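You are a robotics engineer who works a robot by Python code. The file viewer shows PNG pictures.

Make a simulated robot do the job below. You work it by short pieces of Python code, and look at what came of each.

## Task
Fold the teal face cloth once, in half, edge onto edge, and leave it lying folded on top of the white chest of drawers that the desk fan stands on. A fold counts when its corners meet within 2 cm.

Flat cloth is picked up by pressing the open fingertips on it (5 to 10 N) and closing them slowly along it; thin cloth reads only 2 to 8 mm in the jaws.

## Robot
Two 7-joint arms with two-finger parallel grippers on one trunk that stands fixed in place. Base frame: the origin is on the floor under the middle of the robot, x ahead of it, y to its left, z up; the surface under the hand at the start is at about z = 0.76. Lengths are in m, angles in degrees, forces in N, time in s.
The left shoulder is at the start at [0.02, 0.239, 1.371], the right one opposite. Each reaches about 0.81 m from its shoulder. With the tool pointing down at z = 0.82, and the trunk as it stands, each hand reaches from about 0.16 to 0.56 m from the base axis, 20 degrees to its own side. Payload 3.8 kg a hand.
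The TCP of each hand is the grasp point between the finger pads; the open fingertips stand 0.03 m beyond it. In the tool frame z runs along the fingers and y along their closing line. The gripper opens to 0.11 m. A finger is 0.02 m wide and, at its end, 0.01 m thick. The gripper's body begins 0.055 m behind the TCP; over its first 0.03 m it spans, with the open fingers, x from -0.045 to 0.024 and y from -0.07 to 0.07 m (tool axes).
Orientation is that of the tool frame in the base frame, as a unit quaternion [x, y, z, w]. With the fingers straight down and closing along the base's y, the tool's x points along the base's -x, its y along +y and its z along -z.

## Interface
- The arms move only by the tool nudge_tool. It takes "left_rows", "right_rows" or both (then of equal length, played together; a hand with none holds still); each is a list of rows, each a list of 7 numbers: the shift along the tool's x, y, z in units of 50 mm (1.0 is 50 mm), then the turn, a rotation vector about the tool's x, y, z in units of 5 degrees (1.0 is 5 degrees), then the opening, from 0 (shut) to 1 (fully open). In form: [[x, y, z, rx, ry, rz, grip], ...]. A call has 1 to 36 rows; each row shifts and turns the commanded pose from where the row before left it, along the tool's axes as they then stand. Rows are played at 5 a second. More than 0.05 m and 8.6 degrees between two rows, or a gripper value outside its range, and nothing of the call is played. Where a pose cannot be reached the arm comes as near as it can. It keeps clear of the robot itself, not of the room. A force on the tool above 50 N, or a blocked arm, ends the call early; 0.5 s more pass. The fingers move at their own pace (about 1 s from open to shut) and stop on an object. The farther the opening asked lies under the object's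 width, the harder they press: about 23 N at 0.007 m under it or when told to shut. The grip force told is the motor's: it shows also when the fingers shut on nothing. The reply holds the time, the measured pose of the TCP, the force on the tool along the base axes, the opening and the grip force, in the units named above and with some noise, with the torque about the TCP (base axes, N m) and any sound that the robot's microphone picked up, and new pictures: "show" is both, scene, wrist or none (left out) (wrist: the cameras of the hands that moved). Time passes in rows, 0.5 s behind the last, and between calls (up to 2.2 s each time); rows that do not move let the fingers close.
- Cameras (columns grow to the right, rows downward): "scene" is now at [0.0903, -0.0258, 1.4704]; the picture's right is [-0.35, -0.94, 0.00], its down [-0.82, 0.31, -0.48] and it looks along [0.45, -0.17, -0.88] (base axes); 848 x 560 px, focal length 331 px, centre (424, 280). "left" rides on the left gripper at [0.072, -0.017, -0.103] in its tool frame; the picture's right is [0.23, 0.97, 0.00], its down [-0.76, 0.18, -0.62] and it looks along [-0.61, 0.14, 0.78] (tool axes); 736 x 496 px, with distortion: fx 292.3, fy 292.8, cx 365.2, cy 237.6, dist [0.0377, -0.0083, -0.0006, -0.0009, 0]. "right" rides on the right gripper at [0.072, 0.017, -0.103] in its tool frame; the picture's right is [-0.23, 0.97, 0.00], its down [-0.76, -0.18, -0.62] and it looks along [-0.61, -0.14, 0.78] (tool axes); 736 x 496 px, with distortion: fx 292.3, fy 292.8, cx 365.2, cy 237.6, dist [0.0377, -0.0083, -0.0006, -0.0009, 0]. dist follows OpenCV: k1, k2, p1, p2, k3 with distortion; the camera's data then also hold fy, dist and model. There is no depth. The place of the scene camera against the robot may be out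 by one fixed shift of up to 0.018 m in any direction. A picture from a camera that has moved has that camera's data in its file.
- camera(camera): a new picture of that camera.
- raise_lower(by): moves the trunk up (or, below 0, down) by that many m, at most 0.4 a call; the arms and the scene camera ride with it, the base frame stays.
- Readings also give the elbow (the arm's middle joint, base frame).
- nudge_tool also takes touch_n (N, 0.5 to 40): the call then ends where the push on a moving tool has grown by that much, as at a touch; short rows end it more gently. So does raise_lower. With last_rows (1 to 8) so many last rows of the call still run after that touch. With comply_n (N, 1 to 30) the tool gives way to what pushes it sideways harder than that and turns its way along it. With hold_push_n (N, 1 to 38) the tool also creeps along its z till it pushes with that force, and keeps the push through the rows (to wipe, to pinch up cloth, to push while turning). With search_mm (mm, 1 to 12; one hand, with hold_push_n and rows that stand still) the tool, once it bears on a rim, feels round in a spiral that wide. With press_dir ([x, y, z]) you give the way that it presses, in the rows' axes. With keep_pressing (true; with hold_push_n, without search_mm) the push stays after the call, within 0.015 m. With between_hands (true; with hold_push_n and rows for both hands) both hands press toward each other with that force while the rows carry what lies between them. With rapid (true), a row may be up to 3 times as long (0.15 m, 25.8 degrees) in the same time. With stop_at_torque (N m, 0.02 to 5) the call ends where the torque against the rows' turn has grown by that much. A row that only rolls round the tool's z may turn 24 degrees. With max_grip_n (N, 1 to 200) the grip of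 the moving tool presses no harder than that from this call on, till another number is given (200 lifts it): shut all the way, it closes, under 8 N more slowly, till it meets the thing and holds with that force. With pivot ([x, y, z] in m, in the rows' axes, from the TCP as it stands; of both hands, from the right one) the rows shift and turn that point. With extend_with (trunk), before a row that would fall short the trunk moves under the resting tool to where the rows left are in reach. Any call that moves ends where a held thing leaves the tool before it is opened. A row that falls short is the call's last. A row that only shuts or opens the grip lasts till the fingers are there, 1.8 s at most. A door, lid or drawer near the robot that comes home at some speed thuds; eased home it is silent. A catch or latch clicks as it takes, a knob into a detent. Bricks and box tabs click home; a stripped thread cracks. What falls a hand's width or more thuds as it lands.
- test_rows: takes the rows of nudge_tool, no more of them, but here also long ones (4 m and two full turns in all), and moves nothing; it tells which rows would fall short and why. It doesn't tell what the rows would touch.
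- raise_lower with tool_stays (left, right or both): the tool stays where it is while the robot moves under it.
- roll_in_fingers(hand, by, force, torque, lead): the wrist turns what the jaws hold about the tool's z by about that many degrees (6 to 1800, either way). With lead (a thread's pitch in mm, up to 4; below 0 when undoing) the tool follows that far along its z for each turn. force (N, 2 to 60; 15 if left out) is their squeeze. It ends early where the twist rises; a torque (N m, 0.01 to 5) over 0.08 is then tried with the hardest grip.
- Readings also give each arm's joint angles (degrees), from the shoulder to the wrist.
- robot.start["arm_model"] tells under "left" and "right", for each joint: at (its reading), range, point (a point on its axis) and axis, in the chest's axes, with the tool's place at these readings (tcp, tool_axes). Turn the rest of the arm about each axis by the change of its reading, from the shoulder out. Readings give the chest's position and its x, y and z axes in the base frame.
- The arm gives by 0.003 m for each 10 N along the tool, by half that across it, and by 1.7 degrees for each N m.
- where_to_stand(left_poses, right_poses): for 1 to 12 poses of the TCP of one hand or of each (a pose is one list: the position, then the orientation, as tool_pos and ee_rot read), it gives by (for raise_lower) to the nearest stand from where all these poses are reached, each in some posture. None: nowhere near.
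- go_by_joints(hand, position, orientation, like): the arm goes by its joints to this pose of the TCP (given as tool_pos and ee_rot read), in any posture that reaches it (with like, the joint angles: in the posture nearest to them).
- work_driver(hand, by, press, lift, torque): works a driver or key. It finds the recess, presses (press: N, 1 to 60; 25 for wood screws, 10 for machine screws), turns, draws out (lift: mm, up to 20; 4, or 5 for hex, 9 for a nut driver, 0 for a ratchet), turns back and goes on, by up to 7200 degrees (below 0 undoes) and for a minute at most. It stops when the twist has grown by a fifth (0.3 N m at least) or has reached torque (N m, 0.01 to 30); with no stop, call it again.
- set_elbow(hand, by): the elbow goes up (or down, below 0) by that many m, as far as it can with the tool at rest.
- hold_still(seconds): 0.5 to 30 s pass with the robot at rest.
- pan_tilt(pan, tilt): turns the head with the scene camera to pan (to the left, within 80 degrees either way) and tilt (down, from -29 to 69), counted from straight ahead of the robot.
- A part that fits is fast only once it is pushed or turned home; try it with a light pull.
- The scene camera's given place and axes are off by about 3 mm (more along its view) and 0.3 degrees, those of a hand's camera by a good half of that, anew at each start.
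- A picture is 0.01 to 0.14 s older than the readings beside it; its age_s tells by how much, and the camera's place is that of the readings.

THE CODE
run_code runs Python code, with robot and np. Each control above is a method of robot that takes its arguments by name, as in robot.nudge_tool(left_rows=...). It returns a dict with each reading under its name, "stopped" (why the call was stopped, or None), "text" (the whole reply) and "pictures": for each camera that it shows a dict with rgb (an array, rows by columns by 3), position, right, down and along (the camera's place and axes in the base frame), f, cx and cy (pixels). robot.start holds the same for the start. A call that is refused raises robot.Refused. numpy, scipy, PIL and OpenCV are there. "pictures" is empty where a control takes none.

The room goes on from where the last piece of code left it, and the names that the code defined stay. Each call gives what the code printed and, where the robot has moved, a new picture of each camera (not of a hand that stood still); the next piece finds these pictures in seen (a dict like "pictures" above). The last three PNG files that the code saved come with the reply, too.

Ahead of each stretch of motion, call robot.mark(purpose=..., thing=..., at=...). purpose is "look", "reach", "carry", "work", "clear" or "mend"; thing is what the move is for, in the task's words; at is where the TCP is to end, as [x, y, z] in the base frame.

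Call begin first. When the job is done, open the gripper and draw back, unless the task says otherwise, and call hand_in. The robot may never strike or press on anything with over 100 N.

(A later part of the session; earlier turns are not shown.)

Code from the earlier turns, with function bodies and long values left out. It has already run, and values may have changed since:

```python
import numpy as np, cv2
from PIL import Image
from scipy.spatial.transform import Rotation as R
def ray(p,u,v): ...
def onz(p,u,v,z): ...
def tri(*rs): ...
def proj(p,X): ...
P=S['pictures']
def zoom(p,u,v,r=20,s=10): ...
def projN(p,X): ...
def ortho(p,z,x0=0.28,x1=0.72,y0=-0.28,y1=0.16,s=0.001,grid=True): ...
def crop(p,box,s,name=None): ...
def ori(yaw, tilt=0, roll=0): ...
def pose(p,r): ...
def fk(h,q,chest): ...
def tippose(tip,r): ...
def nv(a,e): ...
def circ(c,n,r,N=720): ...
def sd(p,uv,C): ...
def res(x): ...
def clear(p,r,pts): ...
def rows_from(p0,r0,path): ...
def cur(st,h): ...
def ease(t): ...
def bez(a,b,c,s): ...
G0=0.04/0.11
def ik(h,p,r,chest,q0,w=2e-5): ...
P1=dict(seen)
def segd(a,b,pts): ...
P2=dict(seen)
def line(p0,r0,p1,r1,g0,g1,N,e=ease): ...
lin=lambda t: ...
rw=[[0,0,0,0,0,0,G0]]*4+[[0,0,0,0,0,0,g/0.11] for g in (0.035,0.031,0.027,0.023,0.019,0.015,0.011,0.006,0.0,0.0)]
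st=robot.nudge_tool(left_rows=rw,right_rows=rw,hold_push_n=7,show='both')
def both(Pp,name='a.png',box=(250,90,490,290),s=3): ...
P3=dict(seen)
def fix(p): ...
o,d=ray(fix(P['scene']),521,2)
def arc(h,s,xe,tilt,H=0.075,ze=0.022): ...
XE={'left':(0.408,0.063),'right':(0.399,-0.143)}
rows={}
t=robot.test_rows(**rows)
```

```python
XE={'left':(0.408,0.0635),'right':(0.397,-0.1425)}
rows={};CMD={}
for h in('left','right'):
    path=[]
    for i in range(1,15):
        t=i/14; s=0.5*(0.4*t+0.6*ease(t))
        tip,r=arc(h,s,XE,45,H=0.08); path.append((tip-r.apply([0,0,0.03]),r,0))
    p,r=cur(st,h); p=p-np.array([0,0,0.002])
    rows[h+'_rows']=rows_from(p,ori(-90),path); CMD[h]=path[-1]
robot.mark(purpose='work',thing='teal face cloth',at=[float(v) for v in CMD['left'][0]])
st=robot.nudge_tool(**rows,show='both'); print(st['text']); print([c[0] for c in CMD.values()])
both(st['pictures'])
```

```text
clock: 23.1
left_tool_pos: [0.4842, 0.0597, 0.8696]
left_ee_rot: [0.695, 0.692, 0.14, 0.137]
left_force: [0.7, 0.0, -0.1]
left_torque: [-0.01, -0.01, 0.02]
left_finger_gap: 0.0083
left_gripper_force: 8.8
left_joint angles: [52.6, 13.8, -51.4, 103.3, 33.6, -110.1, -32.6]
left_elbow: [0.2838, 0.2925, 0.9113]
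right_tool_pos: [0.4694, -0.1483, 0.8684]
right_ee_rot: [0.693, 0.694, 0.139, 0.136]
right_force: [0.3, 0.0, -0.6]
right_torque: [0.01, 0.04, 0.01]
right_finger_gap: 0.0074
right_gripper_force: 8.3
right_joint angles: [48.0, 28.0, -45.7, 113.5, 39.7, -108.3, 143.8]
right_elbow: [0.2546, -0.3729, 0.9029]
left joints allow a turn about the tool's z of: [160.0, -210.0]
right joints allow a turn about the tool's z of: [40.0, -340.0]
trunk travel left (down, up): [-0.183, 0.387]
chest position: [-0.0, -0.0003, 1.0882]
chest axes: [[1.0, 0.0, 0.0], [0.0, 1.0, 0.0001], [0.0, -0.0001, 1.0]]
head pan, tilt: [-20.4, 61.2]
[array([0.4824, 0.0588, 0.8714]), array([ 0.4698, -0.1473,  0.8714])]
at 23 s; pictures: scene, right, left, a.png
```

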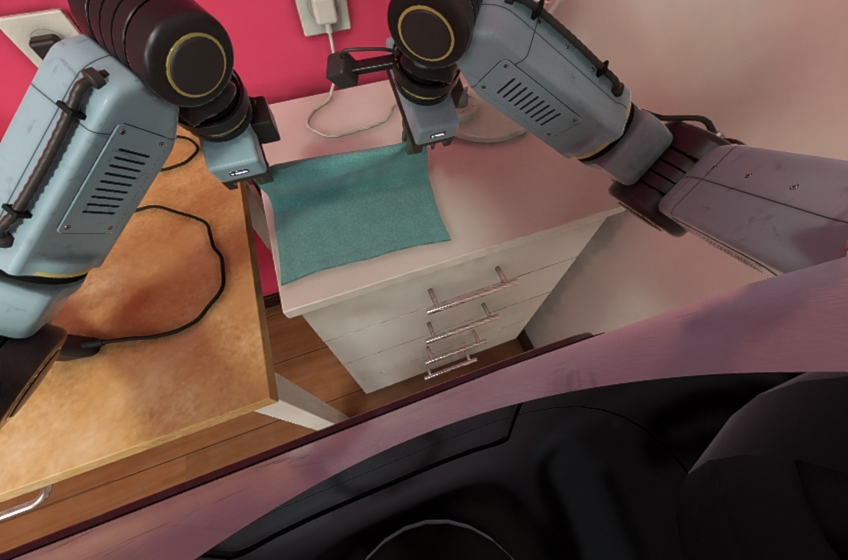

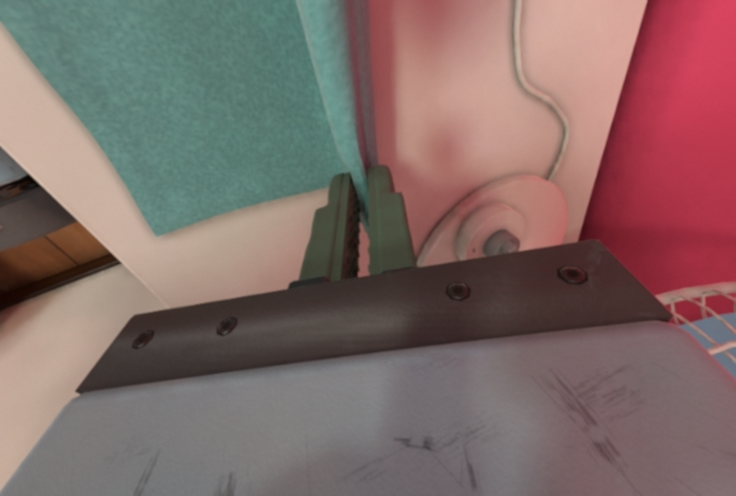

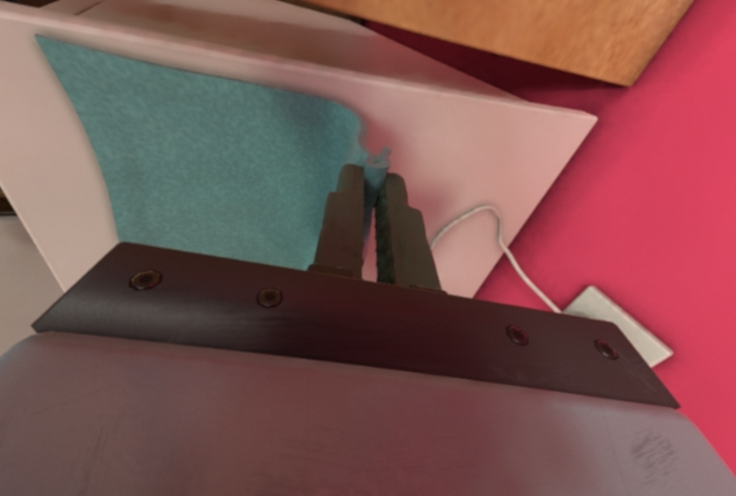

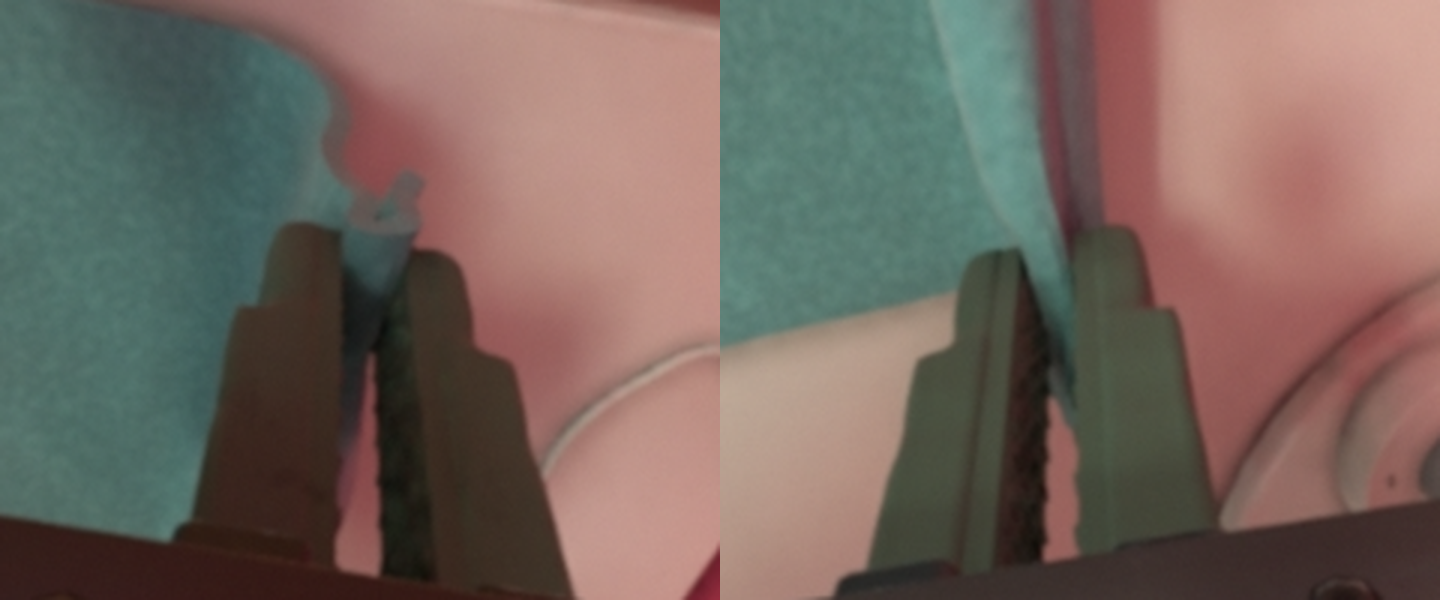

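```python
P4=dict(seen)
print('NR',onz(P4['right'],157,236,0.763),'NL',onz(P4['left'],35,35,0.763))
robot.mark(purpose='work',thing='teal face cloth',at=[0.484,0.06,0.87])
st=robot.raise_lower(by=0.2,tool_stays='both'); print(st['text'])
```

```text
NR [ 0.354  -0.1639  0.763 ] NL [0.361  0.0858 0.763 ]
clock: 26.5
left_tool_pos: [0.4847, 0.0599, 0.8691]
left_ee_rot: [0.694, 0.692, 0.139, 0.137]
left_force: [-0.4, -0.9, 0.1]
left_torque: [0.03, 0.03, 0.0]
left_finger_gap: 0.0083
left_gripper_force: 9.2
left_joint angles: [38.2, 14.8, -60.9, 86.4, 21.0, -82.0, -33.4]
left_elbow: [0.2277, 0.2957, 1.0399]
right_tool_pos: [0.4692, -0.1484, 0.8674]
right_ee_rot: [0.693, 0.694, 0.139, 0.136]
right_force: [0.6, -0.6, 0.1]
right_torque: [0.02, -0.01, -0.02]
right_finger_gap: 0.0074
right_gripper_force: 8.0
right_joint angles: [33.0, 28.1, -55.9, 96.4, 24.9, -79.3, 142.2]
right_elbow: [0.1943, -0.3681, 1.0469]
trunk travel left (down, up): [-0.383, 0.187]
chest position: [-0.0008, 0.0009, 1.2855]
chest axes: [[1.0, 0.0, 0.0001], [0.0, 1.0, 0.0], [-0.0001, 0.0, 1.0]]
head pan, tilt: [-20.4, 61.2]
at 27 s; pictures: scene
```

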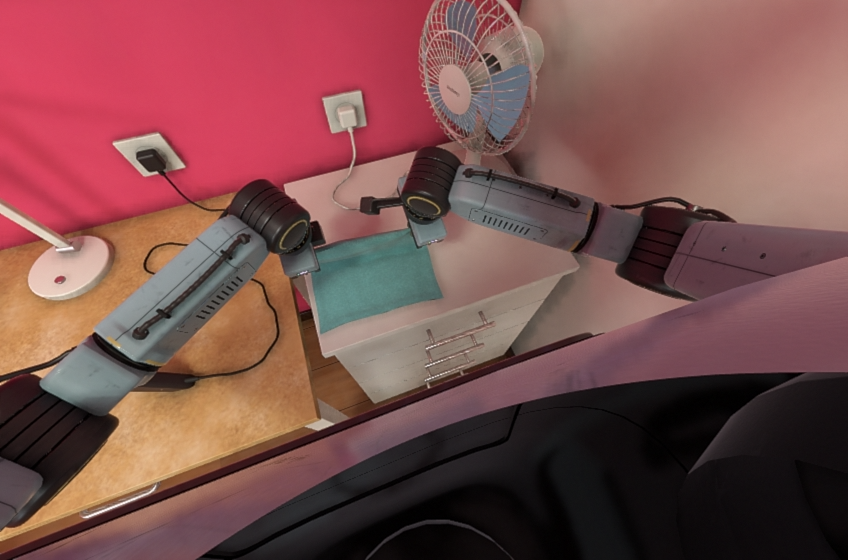

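```python
XE={'left':(0.409,0.0645),'right':(0.401,-0.1425)}
rows={}
for h in('left','right'):
    path=[]; p,r0=cur(st,h)
    tip,r=arc(h,0.5,XE,45,H=0.08,ze=0.02); off=p-(tip-r.apply([0,0,0.03]))
    for i in range(1,15):
        t=i/14; w=0.4*t+0.6*ease(t); s=0.5+0.5*w
        tip,r=arc(h,s,XE,45,H=0.08,ze=0.02); path.append((tip-r.apply([0,0,0.03])+off*(1-w),r,0))
    rows[h+'_rows']=rows_from(p,r0,path); CMD[h]=path[-1]
t=robot.test_rows(**rows)['text'];print(t)
if 'every row is in reach' in t:
    robot.mark(purpose='work',thing='teal face cloth',at=[float(v) for v in CMD['left'][0]])
    st=robot.nudge_tool(**rows,show='both'); print(st['text']); print([c[0] for c in CMD.values()])
    both(st['pictures'],box=(190,40,490,290))
```

```text
every row is in reach
clock: 29.8
left_tool_pos: [0.3849, 0.0639, 0.8043]
left_ee_rot: [0.653, 0.652, 0.271, 0.273]
left_force: [0.4, 0.8, 0.4]
left_torque: [0.02, -0.03, 0.01]
left_finger_gap: 0.0077
left_gripper_force: 7.9
left_joint angles: [20.0, 21.9, -72.6, 97.7, -18.7, -70.3, -10.5]
left_elbow: [0.1363, 0.3316, 0.998]
right_tool_pos: [0.3814, -0.1419, 0.8056]
right_ee_rot: [0.652, 0.653, 0.271, 0.274]
right_force: [0.5, -0.8, 0.0]
right_torque: [-0.04, 0.01, -0.01]
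right_finger_gap: 0.0064
right_gripper_force: 6.6
right_joint angles: [3.3, 27.2, -50.7, 104.6, -20.5, -60.3, 154.1]
right_elbow: [0.0546, -0.3631, 0.9937]
left joints allow a turn about the tool's z of: [220.0, -190.0]
right joints allow a turn about the tool's z of: [80.0, -360.0]
trunk travel left (down, up): [-0.383, 0.187]
chest position: [-0.001, 0.0005, 1.2866]
chest axes: [[1.0, 0.0, 0.0], [0.0, 1.0, 0.0], [0.0, 0.0, 1.0]]
head pan, tilt: [-20.4, 61.2]
[array([0.3878, 0.0645, 0.8049]), array([ 0.3798, -0.1425,  0.8049])]
at 30 s; pictures: scene, right, left, a.png
```

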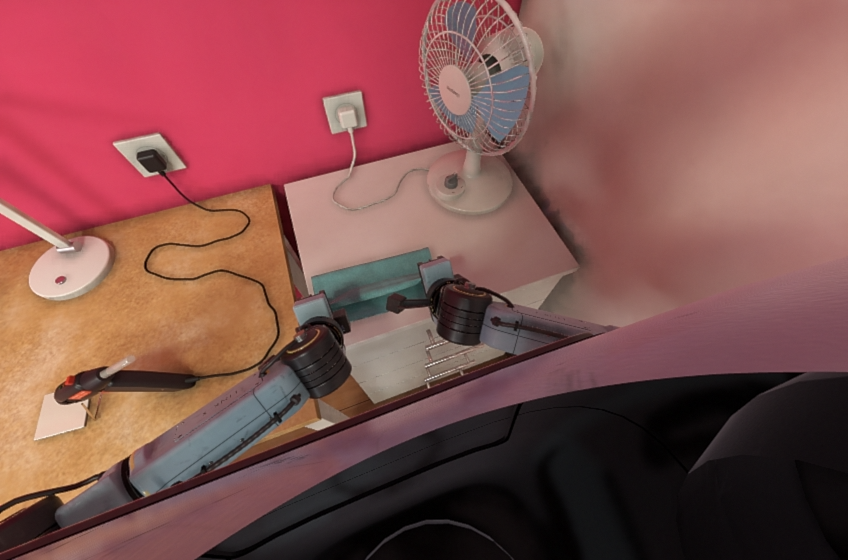

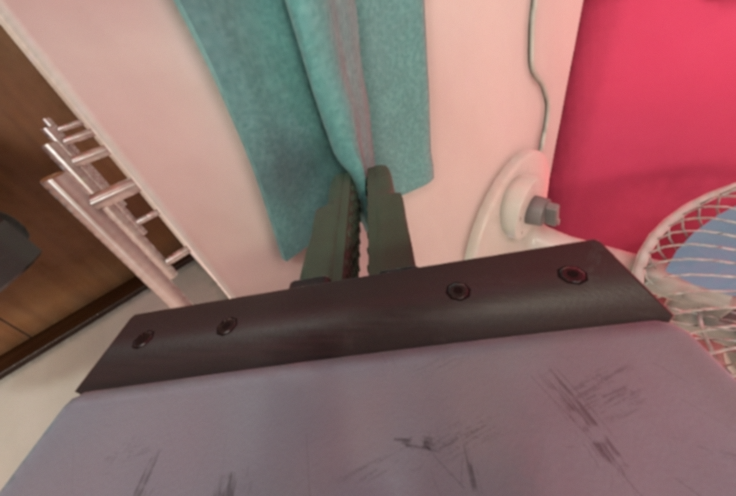

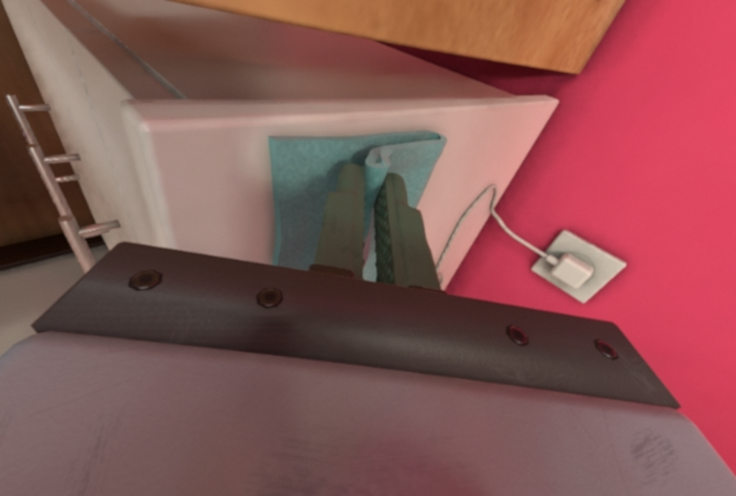

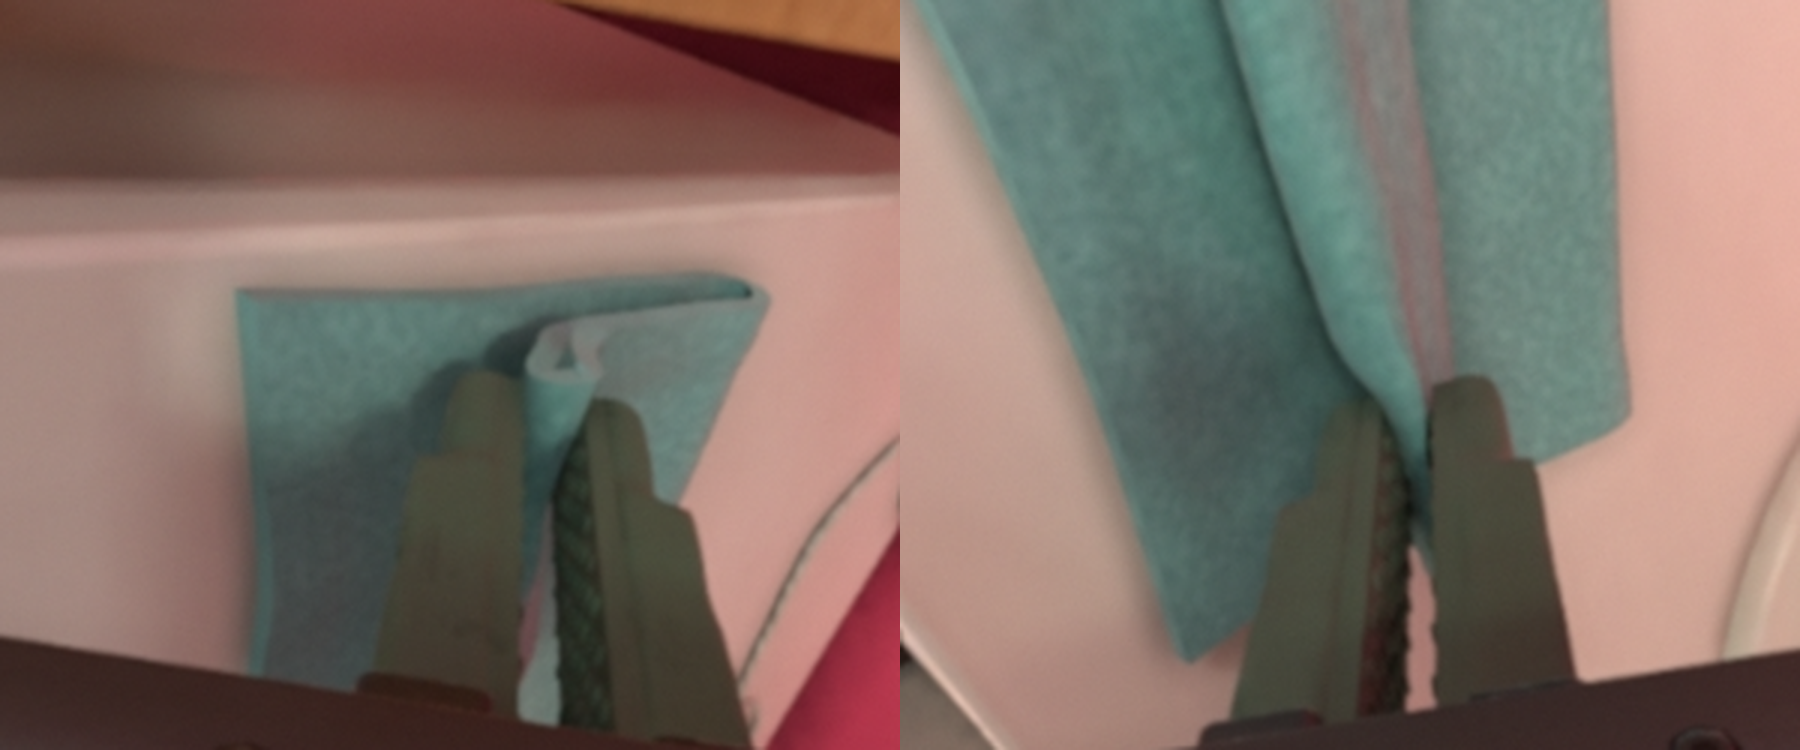

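```python
P5=dict(seen)
print('NL',onz(P5['left'],269,136.5,0.763),'fold L',onz(P5['left'],446,139,0.767))
print('NR',onz(P5['right'],286,260.5,0.763),'fold R',onz(P5['right'],433,177,0.767))
def ony(p,u,v,y):
    o,d=ray(p,u,v); return o+d*(y-o[1])/d[1]
def side(p,y,x0=0.34,x1=0.52,z0=0.745,z1=0.825,s=0.000125):
    X,Z=np.meshgrid(np.arange(x0,x1,s),np.arange(z1,z0,-s))
    u,w=projN(p,np.stack([X,np.full_like(X,y),Z],-1))
    a=cv2.remap(p['rgb'],u.astype(np.float32),w.astype(np.float32),cv2.INTER_CUBIC)
    for x in np.arange(x0,x1-1e-6,0.01):
        c=int(round((x-x0)/s)); a[::6,c]=(255,255,0); cv2.putText(a,f'{x:.2f}',(c+1,10),0,0.35,(255,255,255))
    for z in np.arange(0.75,z1,0.01):
        r=int(round((z1-z)/s)); a[r,::6]=(255,255,0); cv2.putText(a,f'{z:.2f}',(0,r-2),0,0.35,(255,255,255))
    return a
def avg(cam,n=6):
    ps=[robot.camera(camera=cam)['pictures'][cam] for _ in range(n)]
    q=dict(ps[0]); q['rgb']=np.mean([p['rgb'] for p in ps],0).astype(np.uint8); return q
q=dict(P5['left']); q['rgb']=((P5['left']['rgb'].astype(int)+st['pictures']['left']['rgb'])//2).astype(np.uint8)
Image.fromarray(side(q,0.083)).save('o.png')
a=crop(q,(340,115,460,205),10); a=np.clip((a.astype(float)-50)*2,0,255).astype(np.uint8); Image.fromarray(a).save('a.png')
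crop(P5['scene'],(285,230,475,350),6,'b.png');
```

```text
NL [0.3643 0.0863 0.763 ] fold L [0.5077 0.0725 0.767 ]
NR [ 0.3548 -0.163   0.763 ] fold R [ 0.4822 -0.1799  0.767 ]
at 30 s; pictures: o.png, a.png, b.png
```

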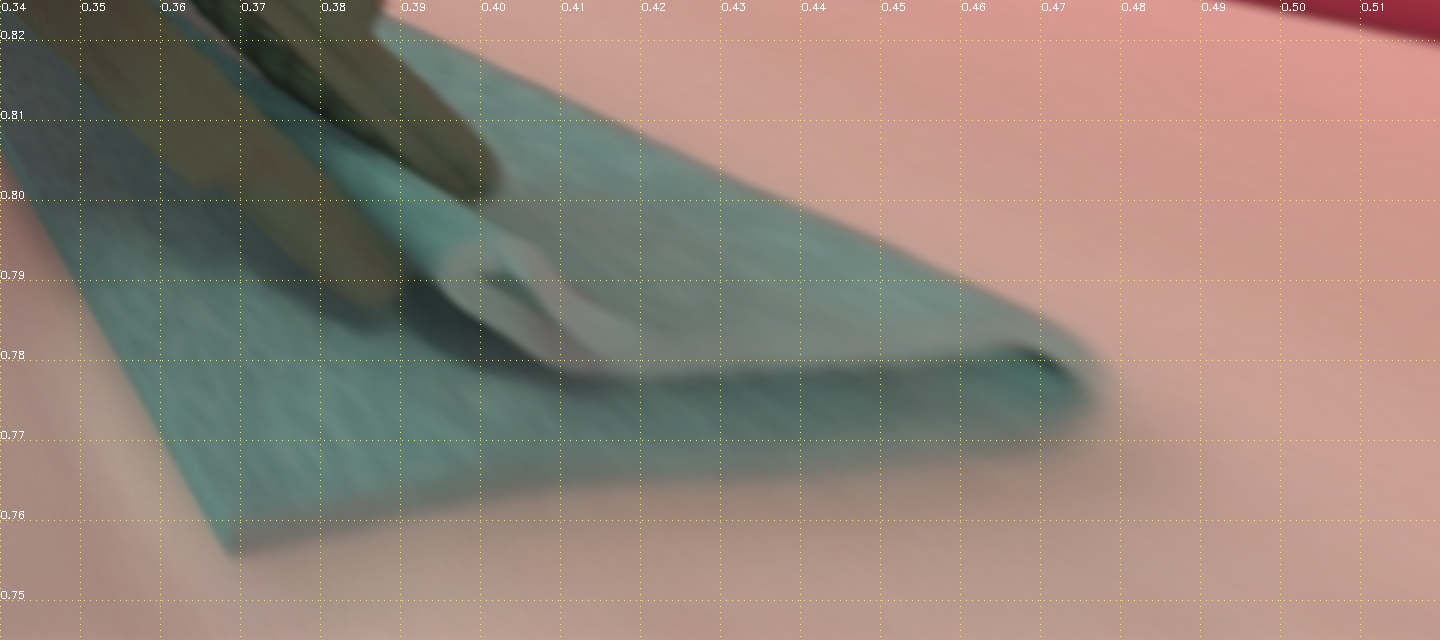

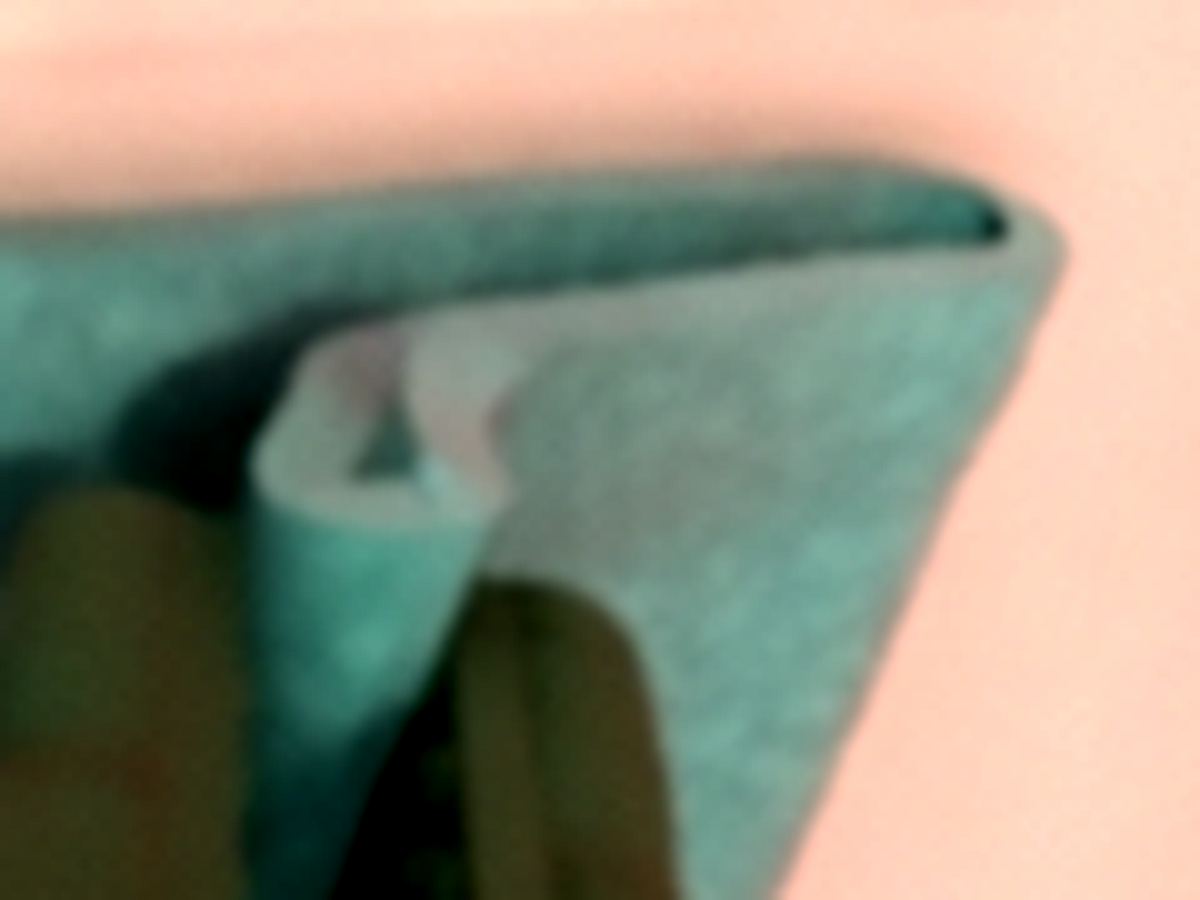

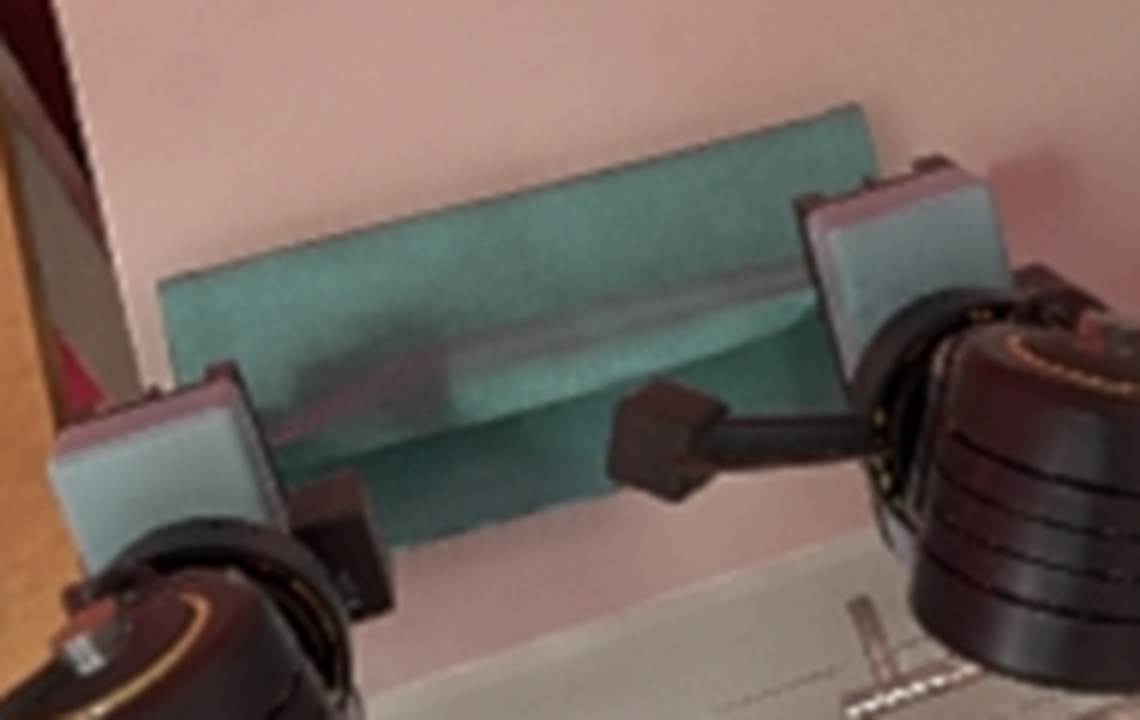

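```python
print(onz(fix(P5['scene']),311.5,277,0.772),onz(fix(P5['scene']),428,246.5,0.772))
gs=[0.013,0.02,0.028,0.037,0.045]; prev=0.007; rw=[]
for g in gs:
    rw.append([0,(g-prev)*0.36/0.05,0,0,0,0,g/0.11]); prev=g
robot.mark(purpose='clear',thing='teal face cloth',at=[0.395,0.064,0.814])
st=robot.nudge_tool(left_rows=rw,right_rows=rw,show='both'); print(st['text'])
both(st['pictures'],box=(190,40,490,290))
```

```text
[0.4861 0.0751 0.772 ] [ 0.4733 -0.1775  0.772 ]
clock: 31.2
left_tool_pos: [0.3951, 0.0642, 0.8141]
left_ee_rot: [0.654, 0.652, 0.27, 0.272]
left_force: [0.4, -0.2, 0.2]
left_torque: [0.01, -0.02, -0.01]
left_finger_gap: 0.0453
left_gripper_force: 0.1
left_joint angles: [21.2, 22.0, -71.8, 98.5, -17.0, -71.0, -11.9]
left_elbow: [0.1427, 0.3324, 0.9998]
right_tool_pos: [0.3898, -0.1419, 0.8142]
right_ee_rot: [0.653, 0.653, 0.273, 0.272]
right_force: [-0.8, 0.4, -0.6]
right_torque: [0.0, 0.02, -0.01]
right_finger_gap: 0.0446
right_gripper_force: 0.0
right_joint angles: [3.4, 26.4, -48.5, 105.3, -18.9, -60.6, 151.3]
right_elbow: [0.0575, -0.3613, 0.9887]
left joints allow a turn about the tool's z of: [220.0, -180.0]
right joints allow a turn about the tool's z of: [80.0, -360.0]
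trunk travel left (down, up): [-0.383, 0.187]
chest position: [-0.0009, 0.0005, 1.2865]
chest axes: [[1.0, 0.0, 0.0], [0.0, 1.0, 0.0], [0.0, 0.0, 1.0]]
head pan, tilt: [-20.4, 61.2]
at 31 s; pictures: scene, right, left, a.png
```

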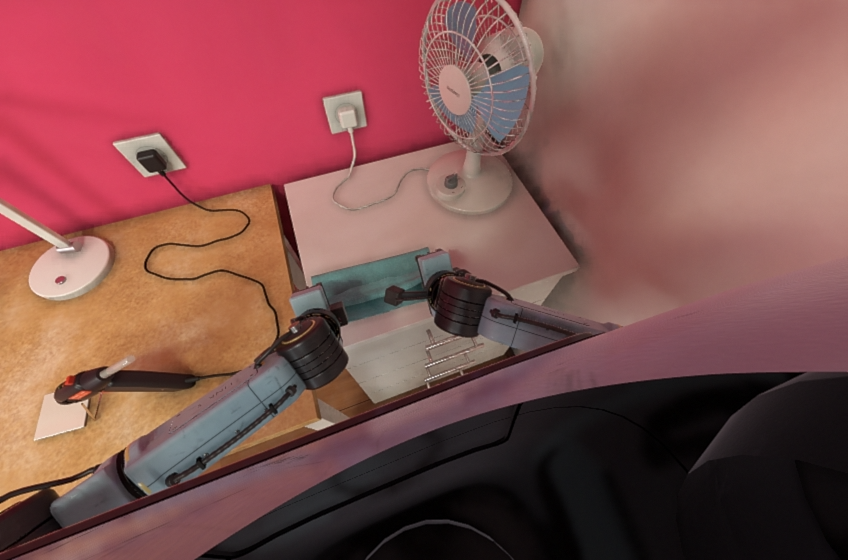

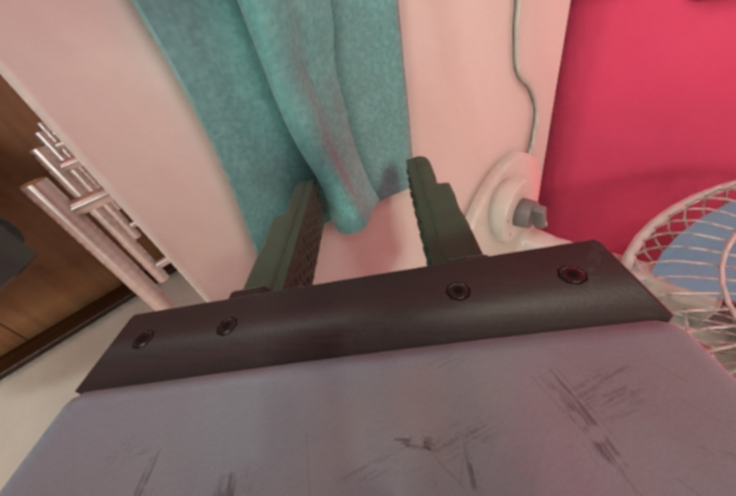

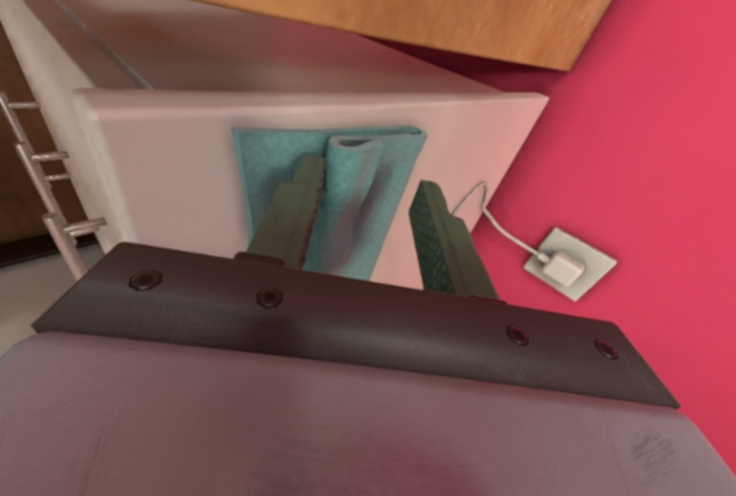

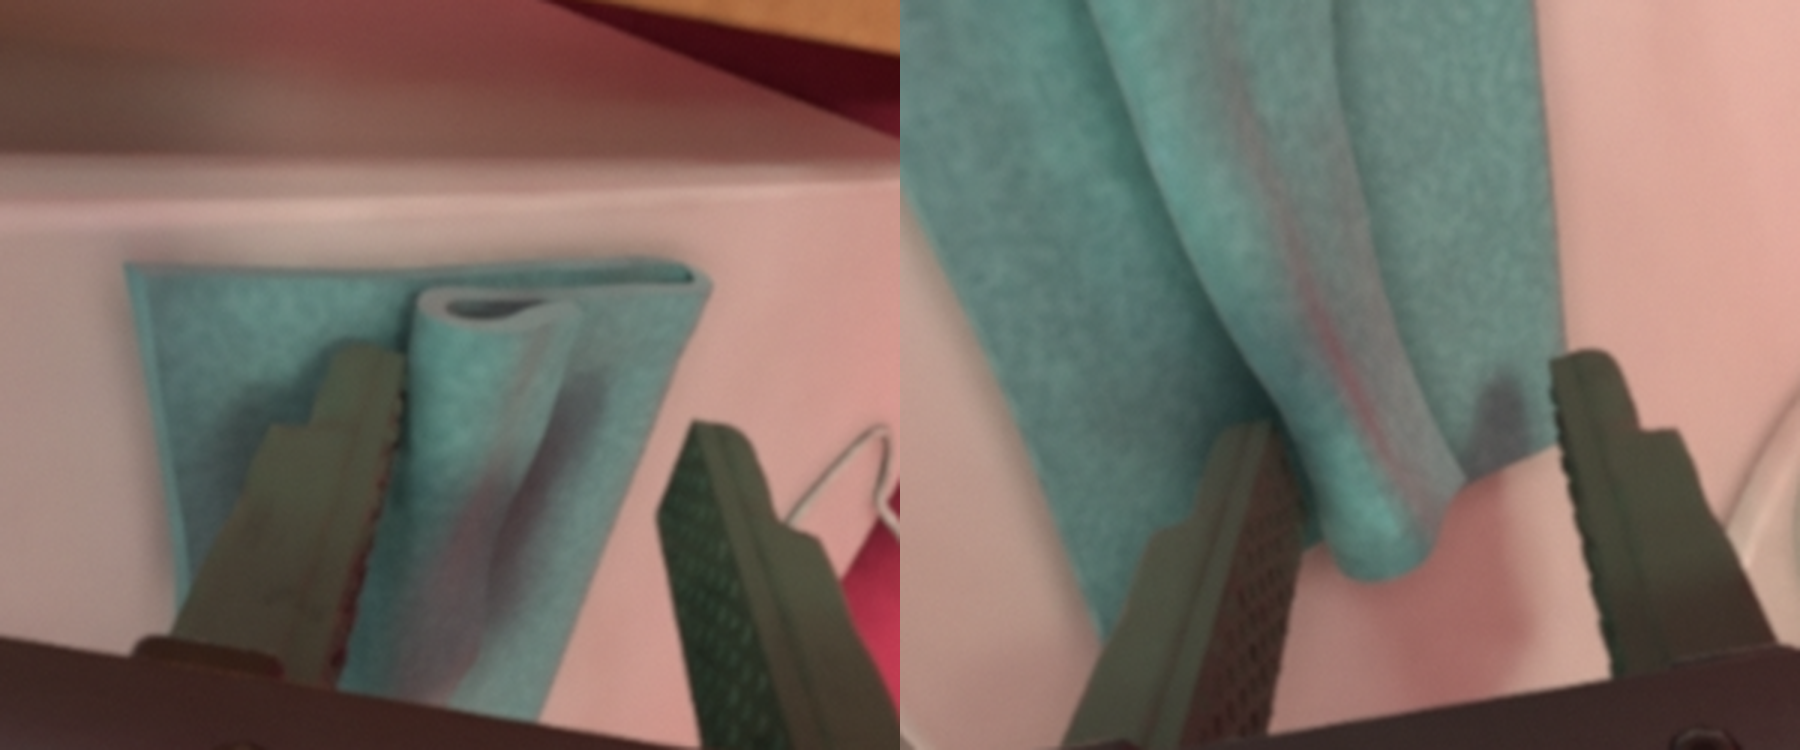

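```python
P6=dict(seen)
print('hem end L',onz(P6['left'],383,143,0.771),onz(P6['left'],372,180,0.771),onz(P6['left'],355,222,0.771),'loop front L',onz(P6['left'],328,142,0.772),onz(P6['left'],326,180,0.772),'fold',onz(P6['left'],427,134,0.771))
print('hem end R',onz(P6['right'],378,200,0.775),onz(P6['right'],351,140,0.773),onz(P6['right'],335,60,0.771),'loop R',onz(P6['right'],335,222,0.785),onz(P6['right'],253,45,0.772))
Image.fromarray(side(P6['left'],0.083)).save('o.png')
Image.fromarray(np.vstack([ortho(p,0.771,0.32,0.52,-0.22,0.12,0.0004) for p in(fix(P6['scene']),P6['right'])])).save('b.png')
```

```text
hem end L [0.452  0.0727 0.771 ] [0.4511 0.0475 0.771 ] [0.4448 0.0148 0.771 ] loop front L [0.4066 0.0788 0.772 ] [0.4093 0.057  0.772 ] fold [0.4998 0.0738 0.771 ]
hem end R [ 0.4334 -0.1658  0.775 ] [ 0.4263 -0.1233  0.773 ] [ 0.431  -0.0865  0.771 ] loop R [ 0.3926 -0.1521  0.785 ] [ 0.3931 -0.0719  0.772 ]
at 31 s; pictures: o.png, b.png
```

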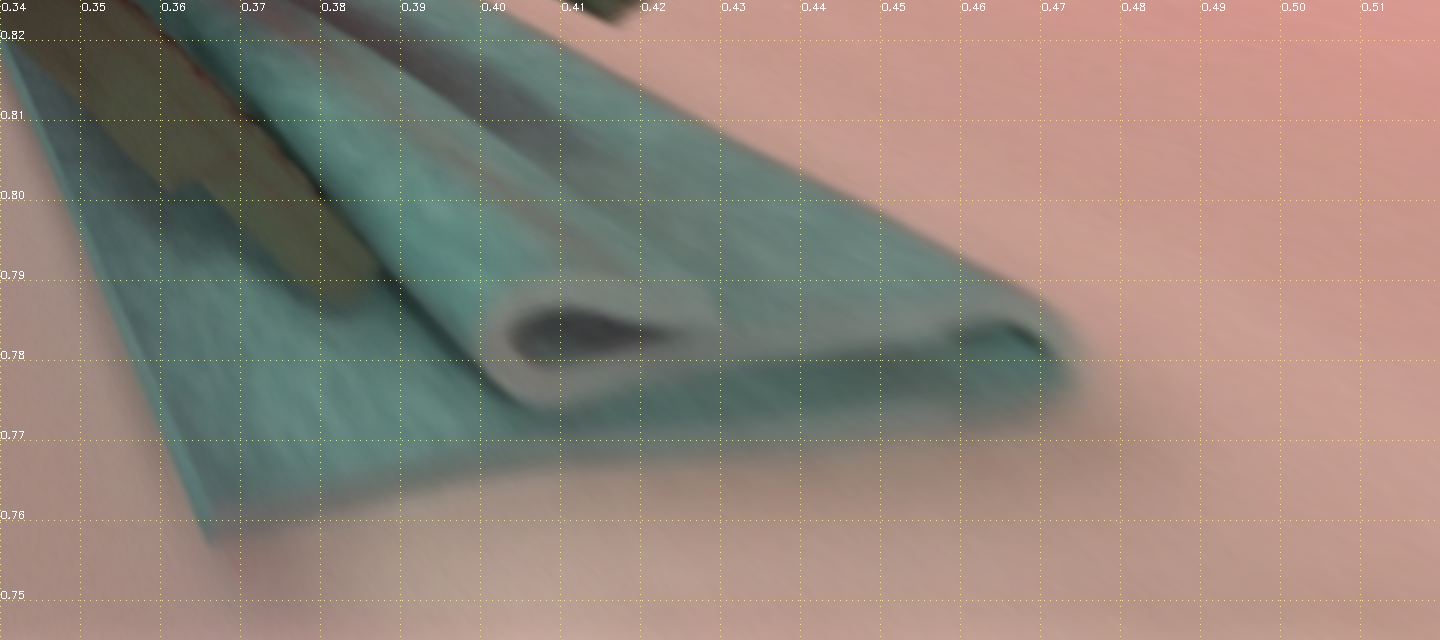

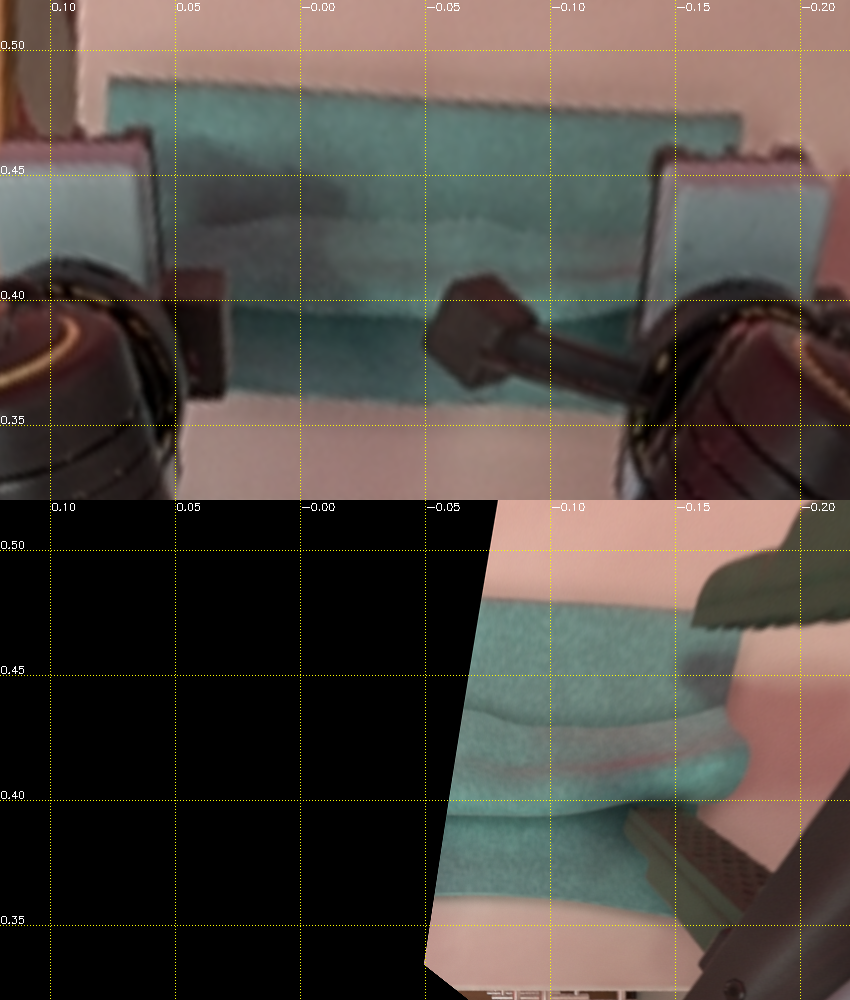

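```python
GO=0.062
TG={'left':np.array([0.444-GO,0.046,0.783]),'right':np.array([0.438-GO,-0.126,0.783])}
rows={};N=11
for h in('left','right'):
    p,r0=cur(st,h); n0=p+r0.apply([0,-0.0225,0.03]); path=[]
    for i in range(1,N+1):
        t=i/N; w=0.4*t+0.6*ease(t); g=0.045+(GO-0.045)*min(1,i/4)
        n=n0+(TG[h]-n0)*np.array([min(1,t*2),ease((t-0.3)/0.7),min(1,t*2)])+np.array([0,0,0.005*np.sin(np.pi*t)])
        r=ori(-90,45*(1-w)); path.append((n-r.apply([0,-g/2,0.03]),r,g/0.11))
    rows[h+'_rows']=rows_from(p,r0,path); CMD[h]=path[-1]; print(n0,path[-1][0])
t=robot.test_rows(**rows)['text'];print(t)
if 'every row is in reach' in t:
    robot.mark(purpose='mend',thing='teal face cloth',at=[float(v) for v in CMD['left'][0]])
    st=robot.nudge_tool(**rows,show='both'); print(st['text'])
    both(st['pictures'],box=(190,40,490,290))
```

```text
[0.4005 0.0641 0.777 ] [0.413 0.046 0.813]
[ 0.3953 -0.1418  0.7771] [ 0.407 -0.126  0.813]
every row is in reach
clock: 34.0
left_tool_pos: [0.4144, 0.0453, 0.8136]
left_ee_rot: [0.707, 0.708, 0.001, 0.001]
left_force: [0.0, 0.9, -0.1]
left_torque: [-0.01, 0.0, -0.02]
left_finger_gap: 0.0622
left_gripper_force: 0.0
left_joint angles: [34.9, 9.8, -59.1, 77.2, 34.1, -89.5, -38.0]
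left_elbow: [0.2168, 0.2686, 1.0317]
right_tool_pos: [0.4073, -0.1251, 0.813]
right_ee_rot: [0.708, 0.706, 0.0, 0.001]
right_force: [-0.3, 0.2, -0.3]
right_torque: [0.02, 0.0, -0.02]
right_finger_gap: 0.0616
right_gripper_force: 0.0
right_joint angles: [23.7, 15.0, -41.9, 86.3, 26.6, -94.8, 129.2]
right_elbow: [0.1678, -0.3023, 1.0052]
left joints allow a turn about the tool's z of: [150.0, -210.0]
right joints allow a turn about the tool's z of: [80.0, -330.0]
trunk travel left (down, up): [-0.383, 0.187]
chest position: [-0.0001, 0.0006, 1.2862]
chest axes: [[1.0, 0.0, 0.0], [0.0, 1.0, 0.0], [0.0, 0.0, 1.0]]
head pan, tilt: [-20.4, 61.2]
at 34 s; pictures: scene, right, left, a.png
```

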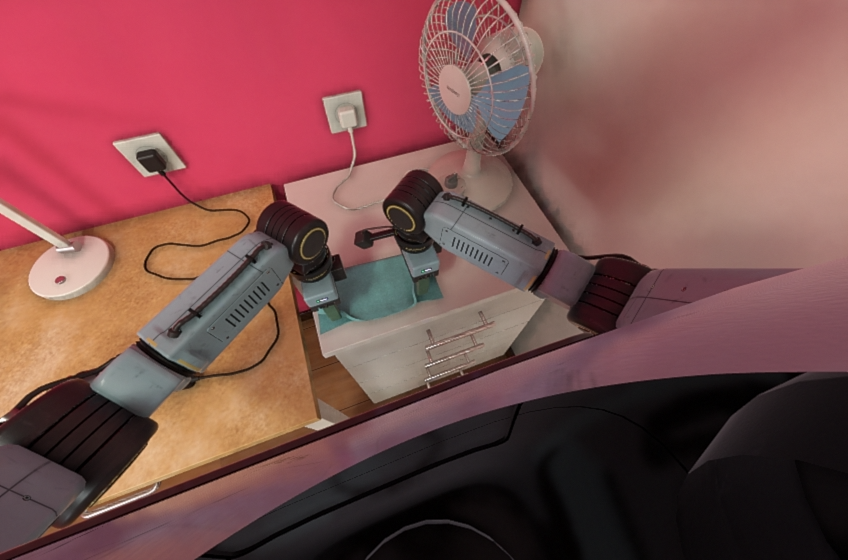

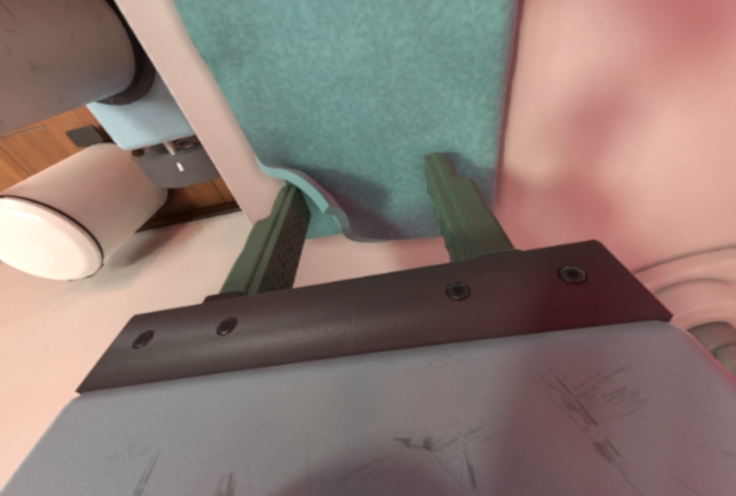

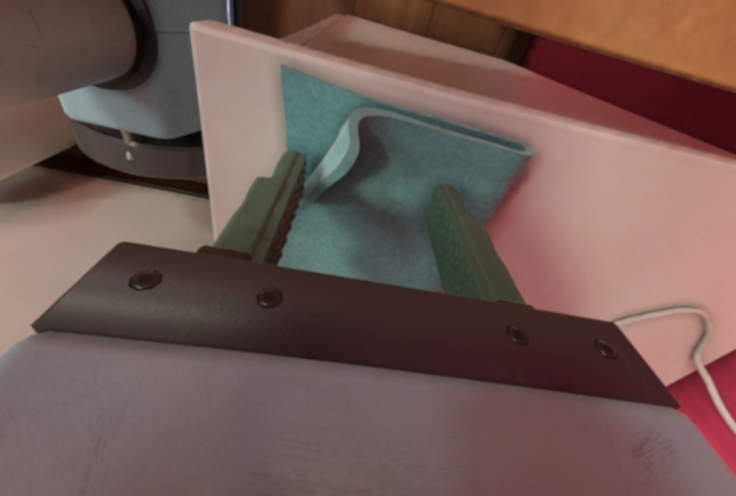

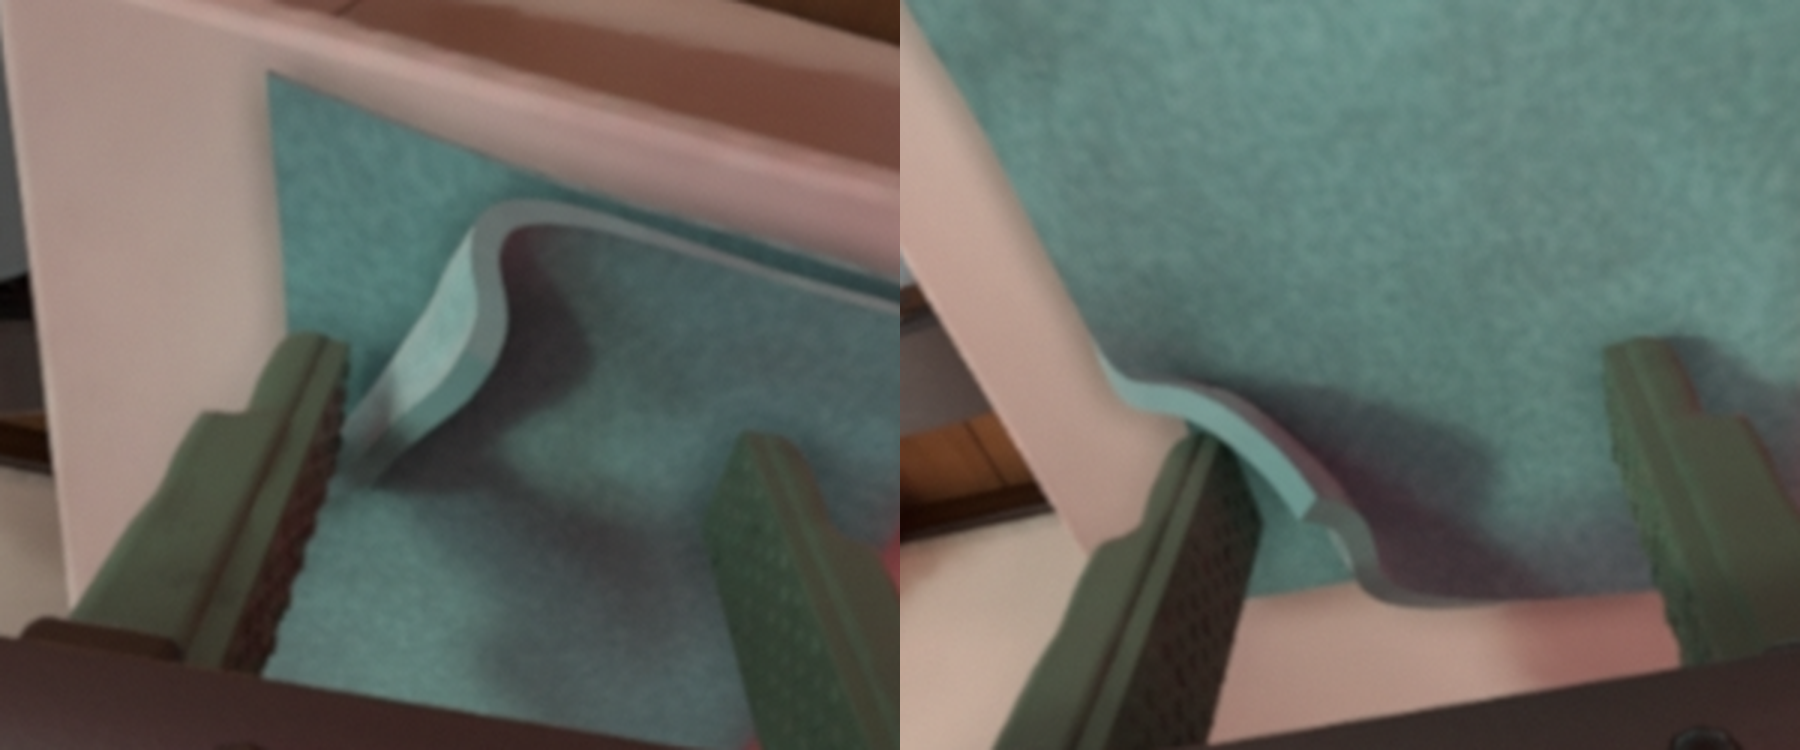

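```python
rows={};N=12
for h,sg in(('left',1),('right',-1)):
    p,r0=cur(st,h); path=[]
    for i in range(1,N+1):
        t=i/N; w=0.4*t+0.6*ease(t)
        path.append((bez(p,p+[-0.05,sg*0.012,0.002],p+[-0.052,sg*0.02,0.07],w),ori(-90),GO/0.11))
    rows[h+'_rows']=rows_from(p,r0,path); CMD[h]=path[-1]
t=robot.test_rows(**rows)['text'];print(t)
if 'every row is in reach' in t:
    robot.mark(purpose='clear',thing='teal face cloth',at=[float(v) for v in CMD['left'][0]])
    st=robot.nudge_tool(**rows,show='both'); print(st['text'])
```

```text
every row is in reach
clock: 37.3
left_tool_pos: [0.3613, 0.0649, 0.8846]
left_ee_rot: [0.707, 0.708, 0.001, 0.001]
left_force: [-0.6, 0.2, 0.1]
left_torque: [-0.01, 0.04, -0.04]
left_finger_gap: 0.0622
left_gripper_force: 0.0
left_joint angles: [31.7, 17.7, -57.0, 101.8, 36.5, -103.5, -29.7]
left_elbow: [0.1963, 0.3149, 1.0268]
right_tool_pos: [0.3548, -0.1471, 0.8819]
right_ee_rot: [0.709, 0.705, 0.0, 0.001]
right_force: [-0.1, -0.5, -0.7]
right_torque: [-0.03, -0.01, -0.01]
right_finger_gap: 0.0616
right_gripper_force: 0.1
right_joint angles: [18.6, 21.9, -39.0, 109.1, 30.0, -108.2, 135.4]
right_elbow: [0.1393, -0.3402, 1.0032]
left joints allow a turn about the tool's z of: [160.0, -200.0]
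right joints allow a turn about the tool's z of: [60.0, -340.0]
trunk travel left (down, up): [-0.383, 0.187]
chest position: [0.0009, 0.0002, 1.2873]
chest axes: [[1.0, 0.0, 0.0], [0.0, 1.0, 0.0], [0.0, 0.0, 1.0]]
head pan, tilt: [-20.4, 61.2]
at 37 s; pictures: scene, right, left
```

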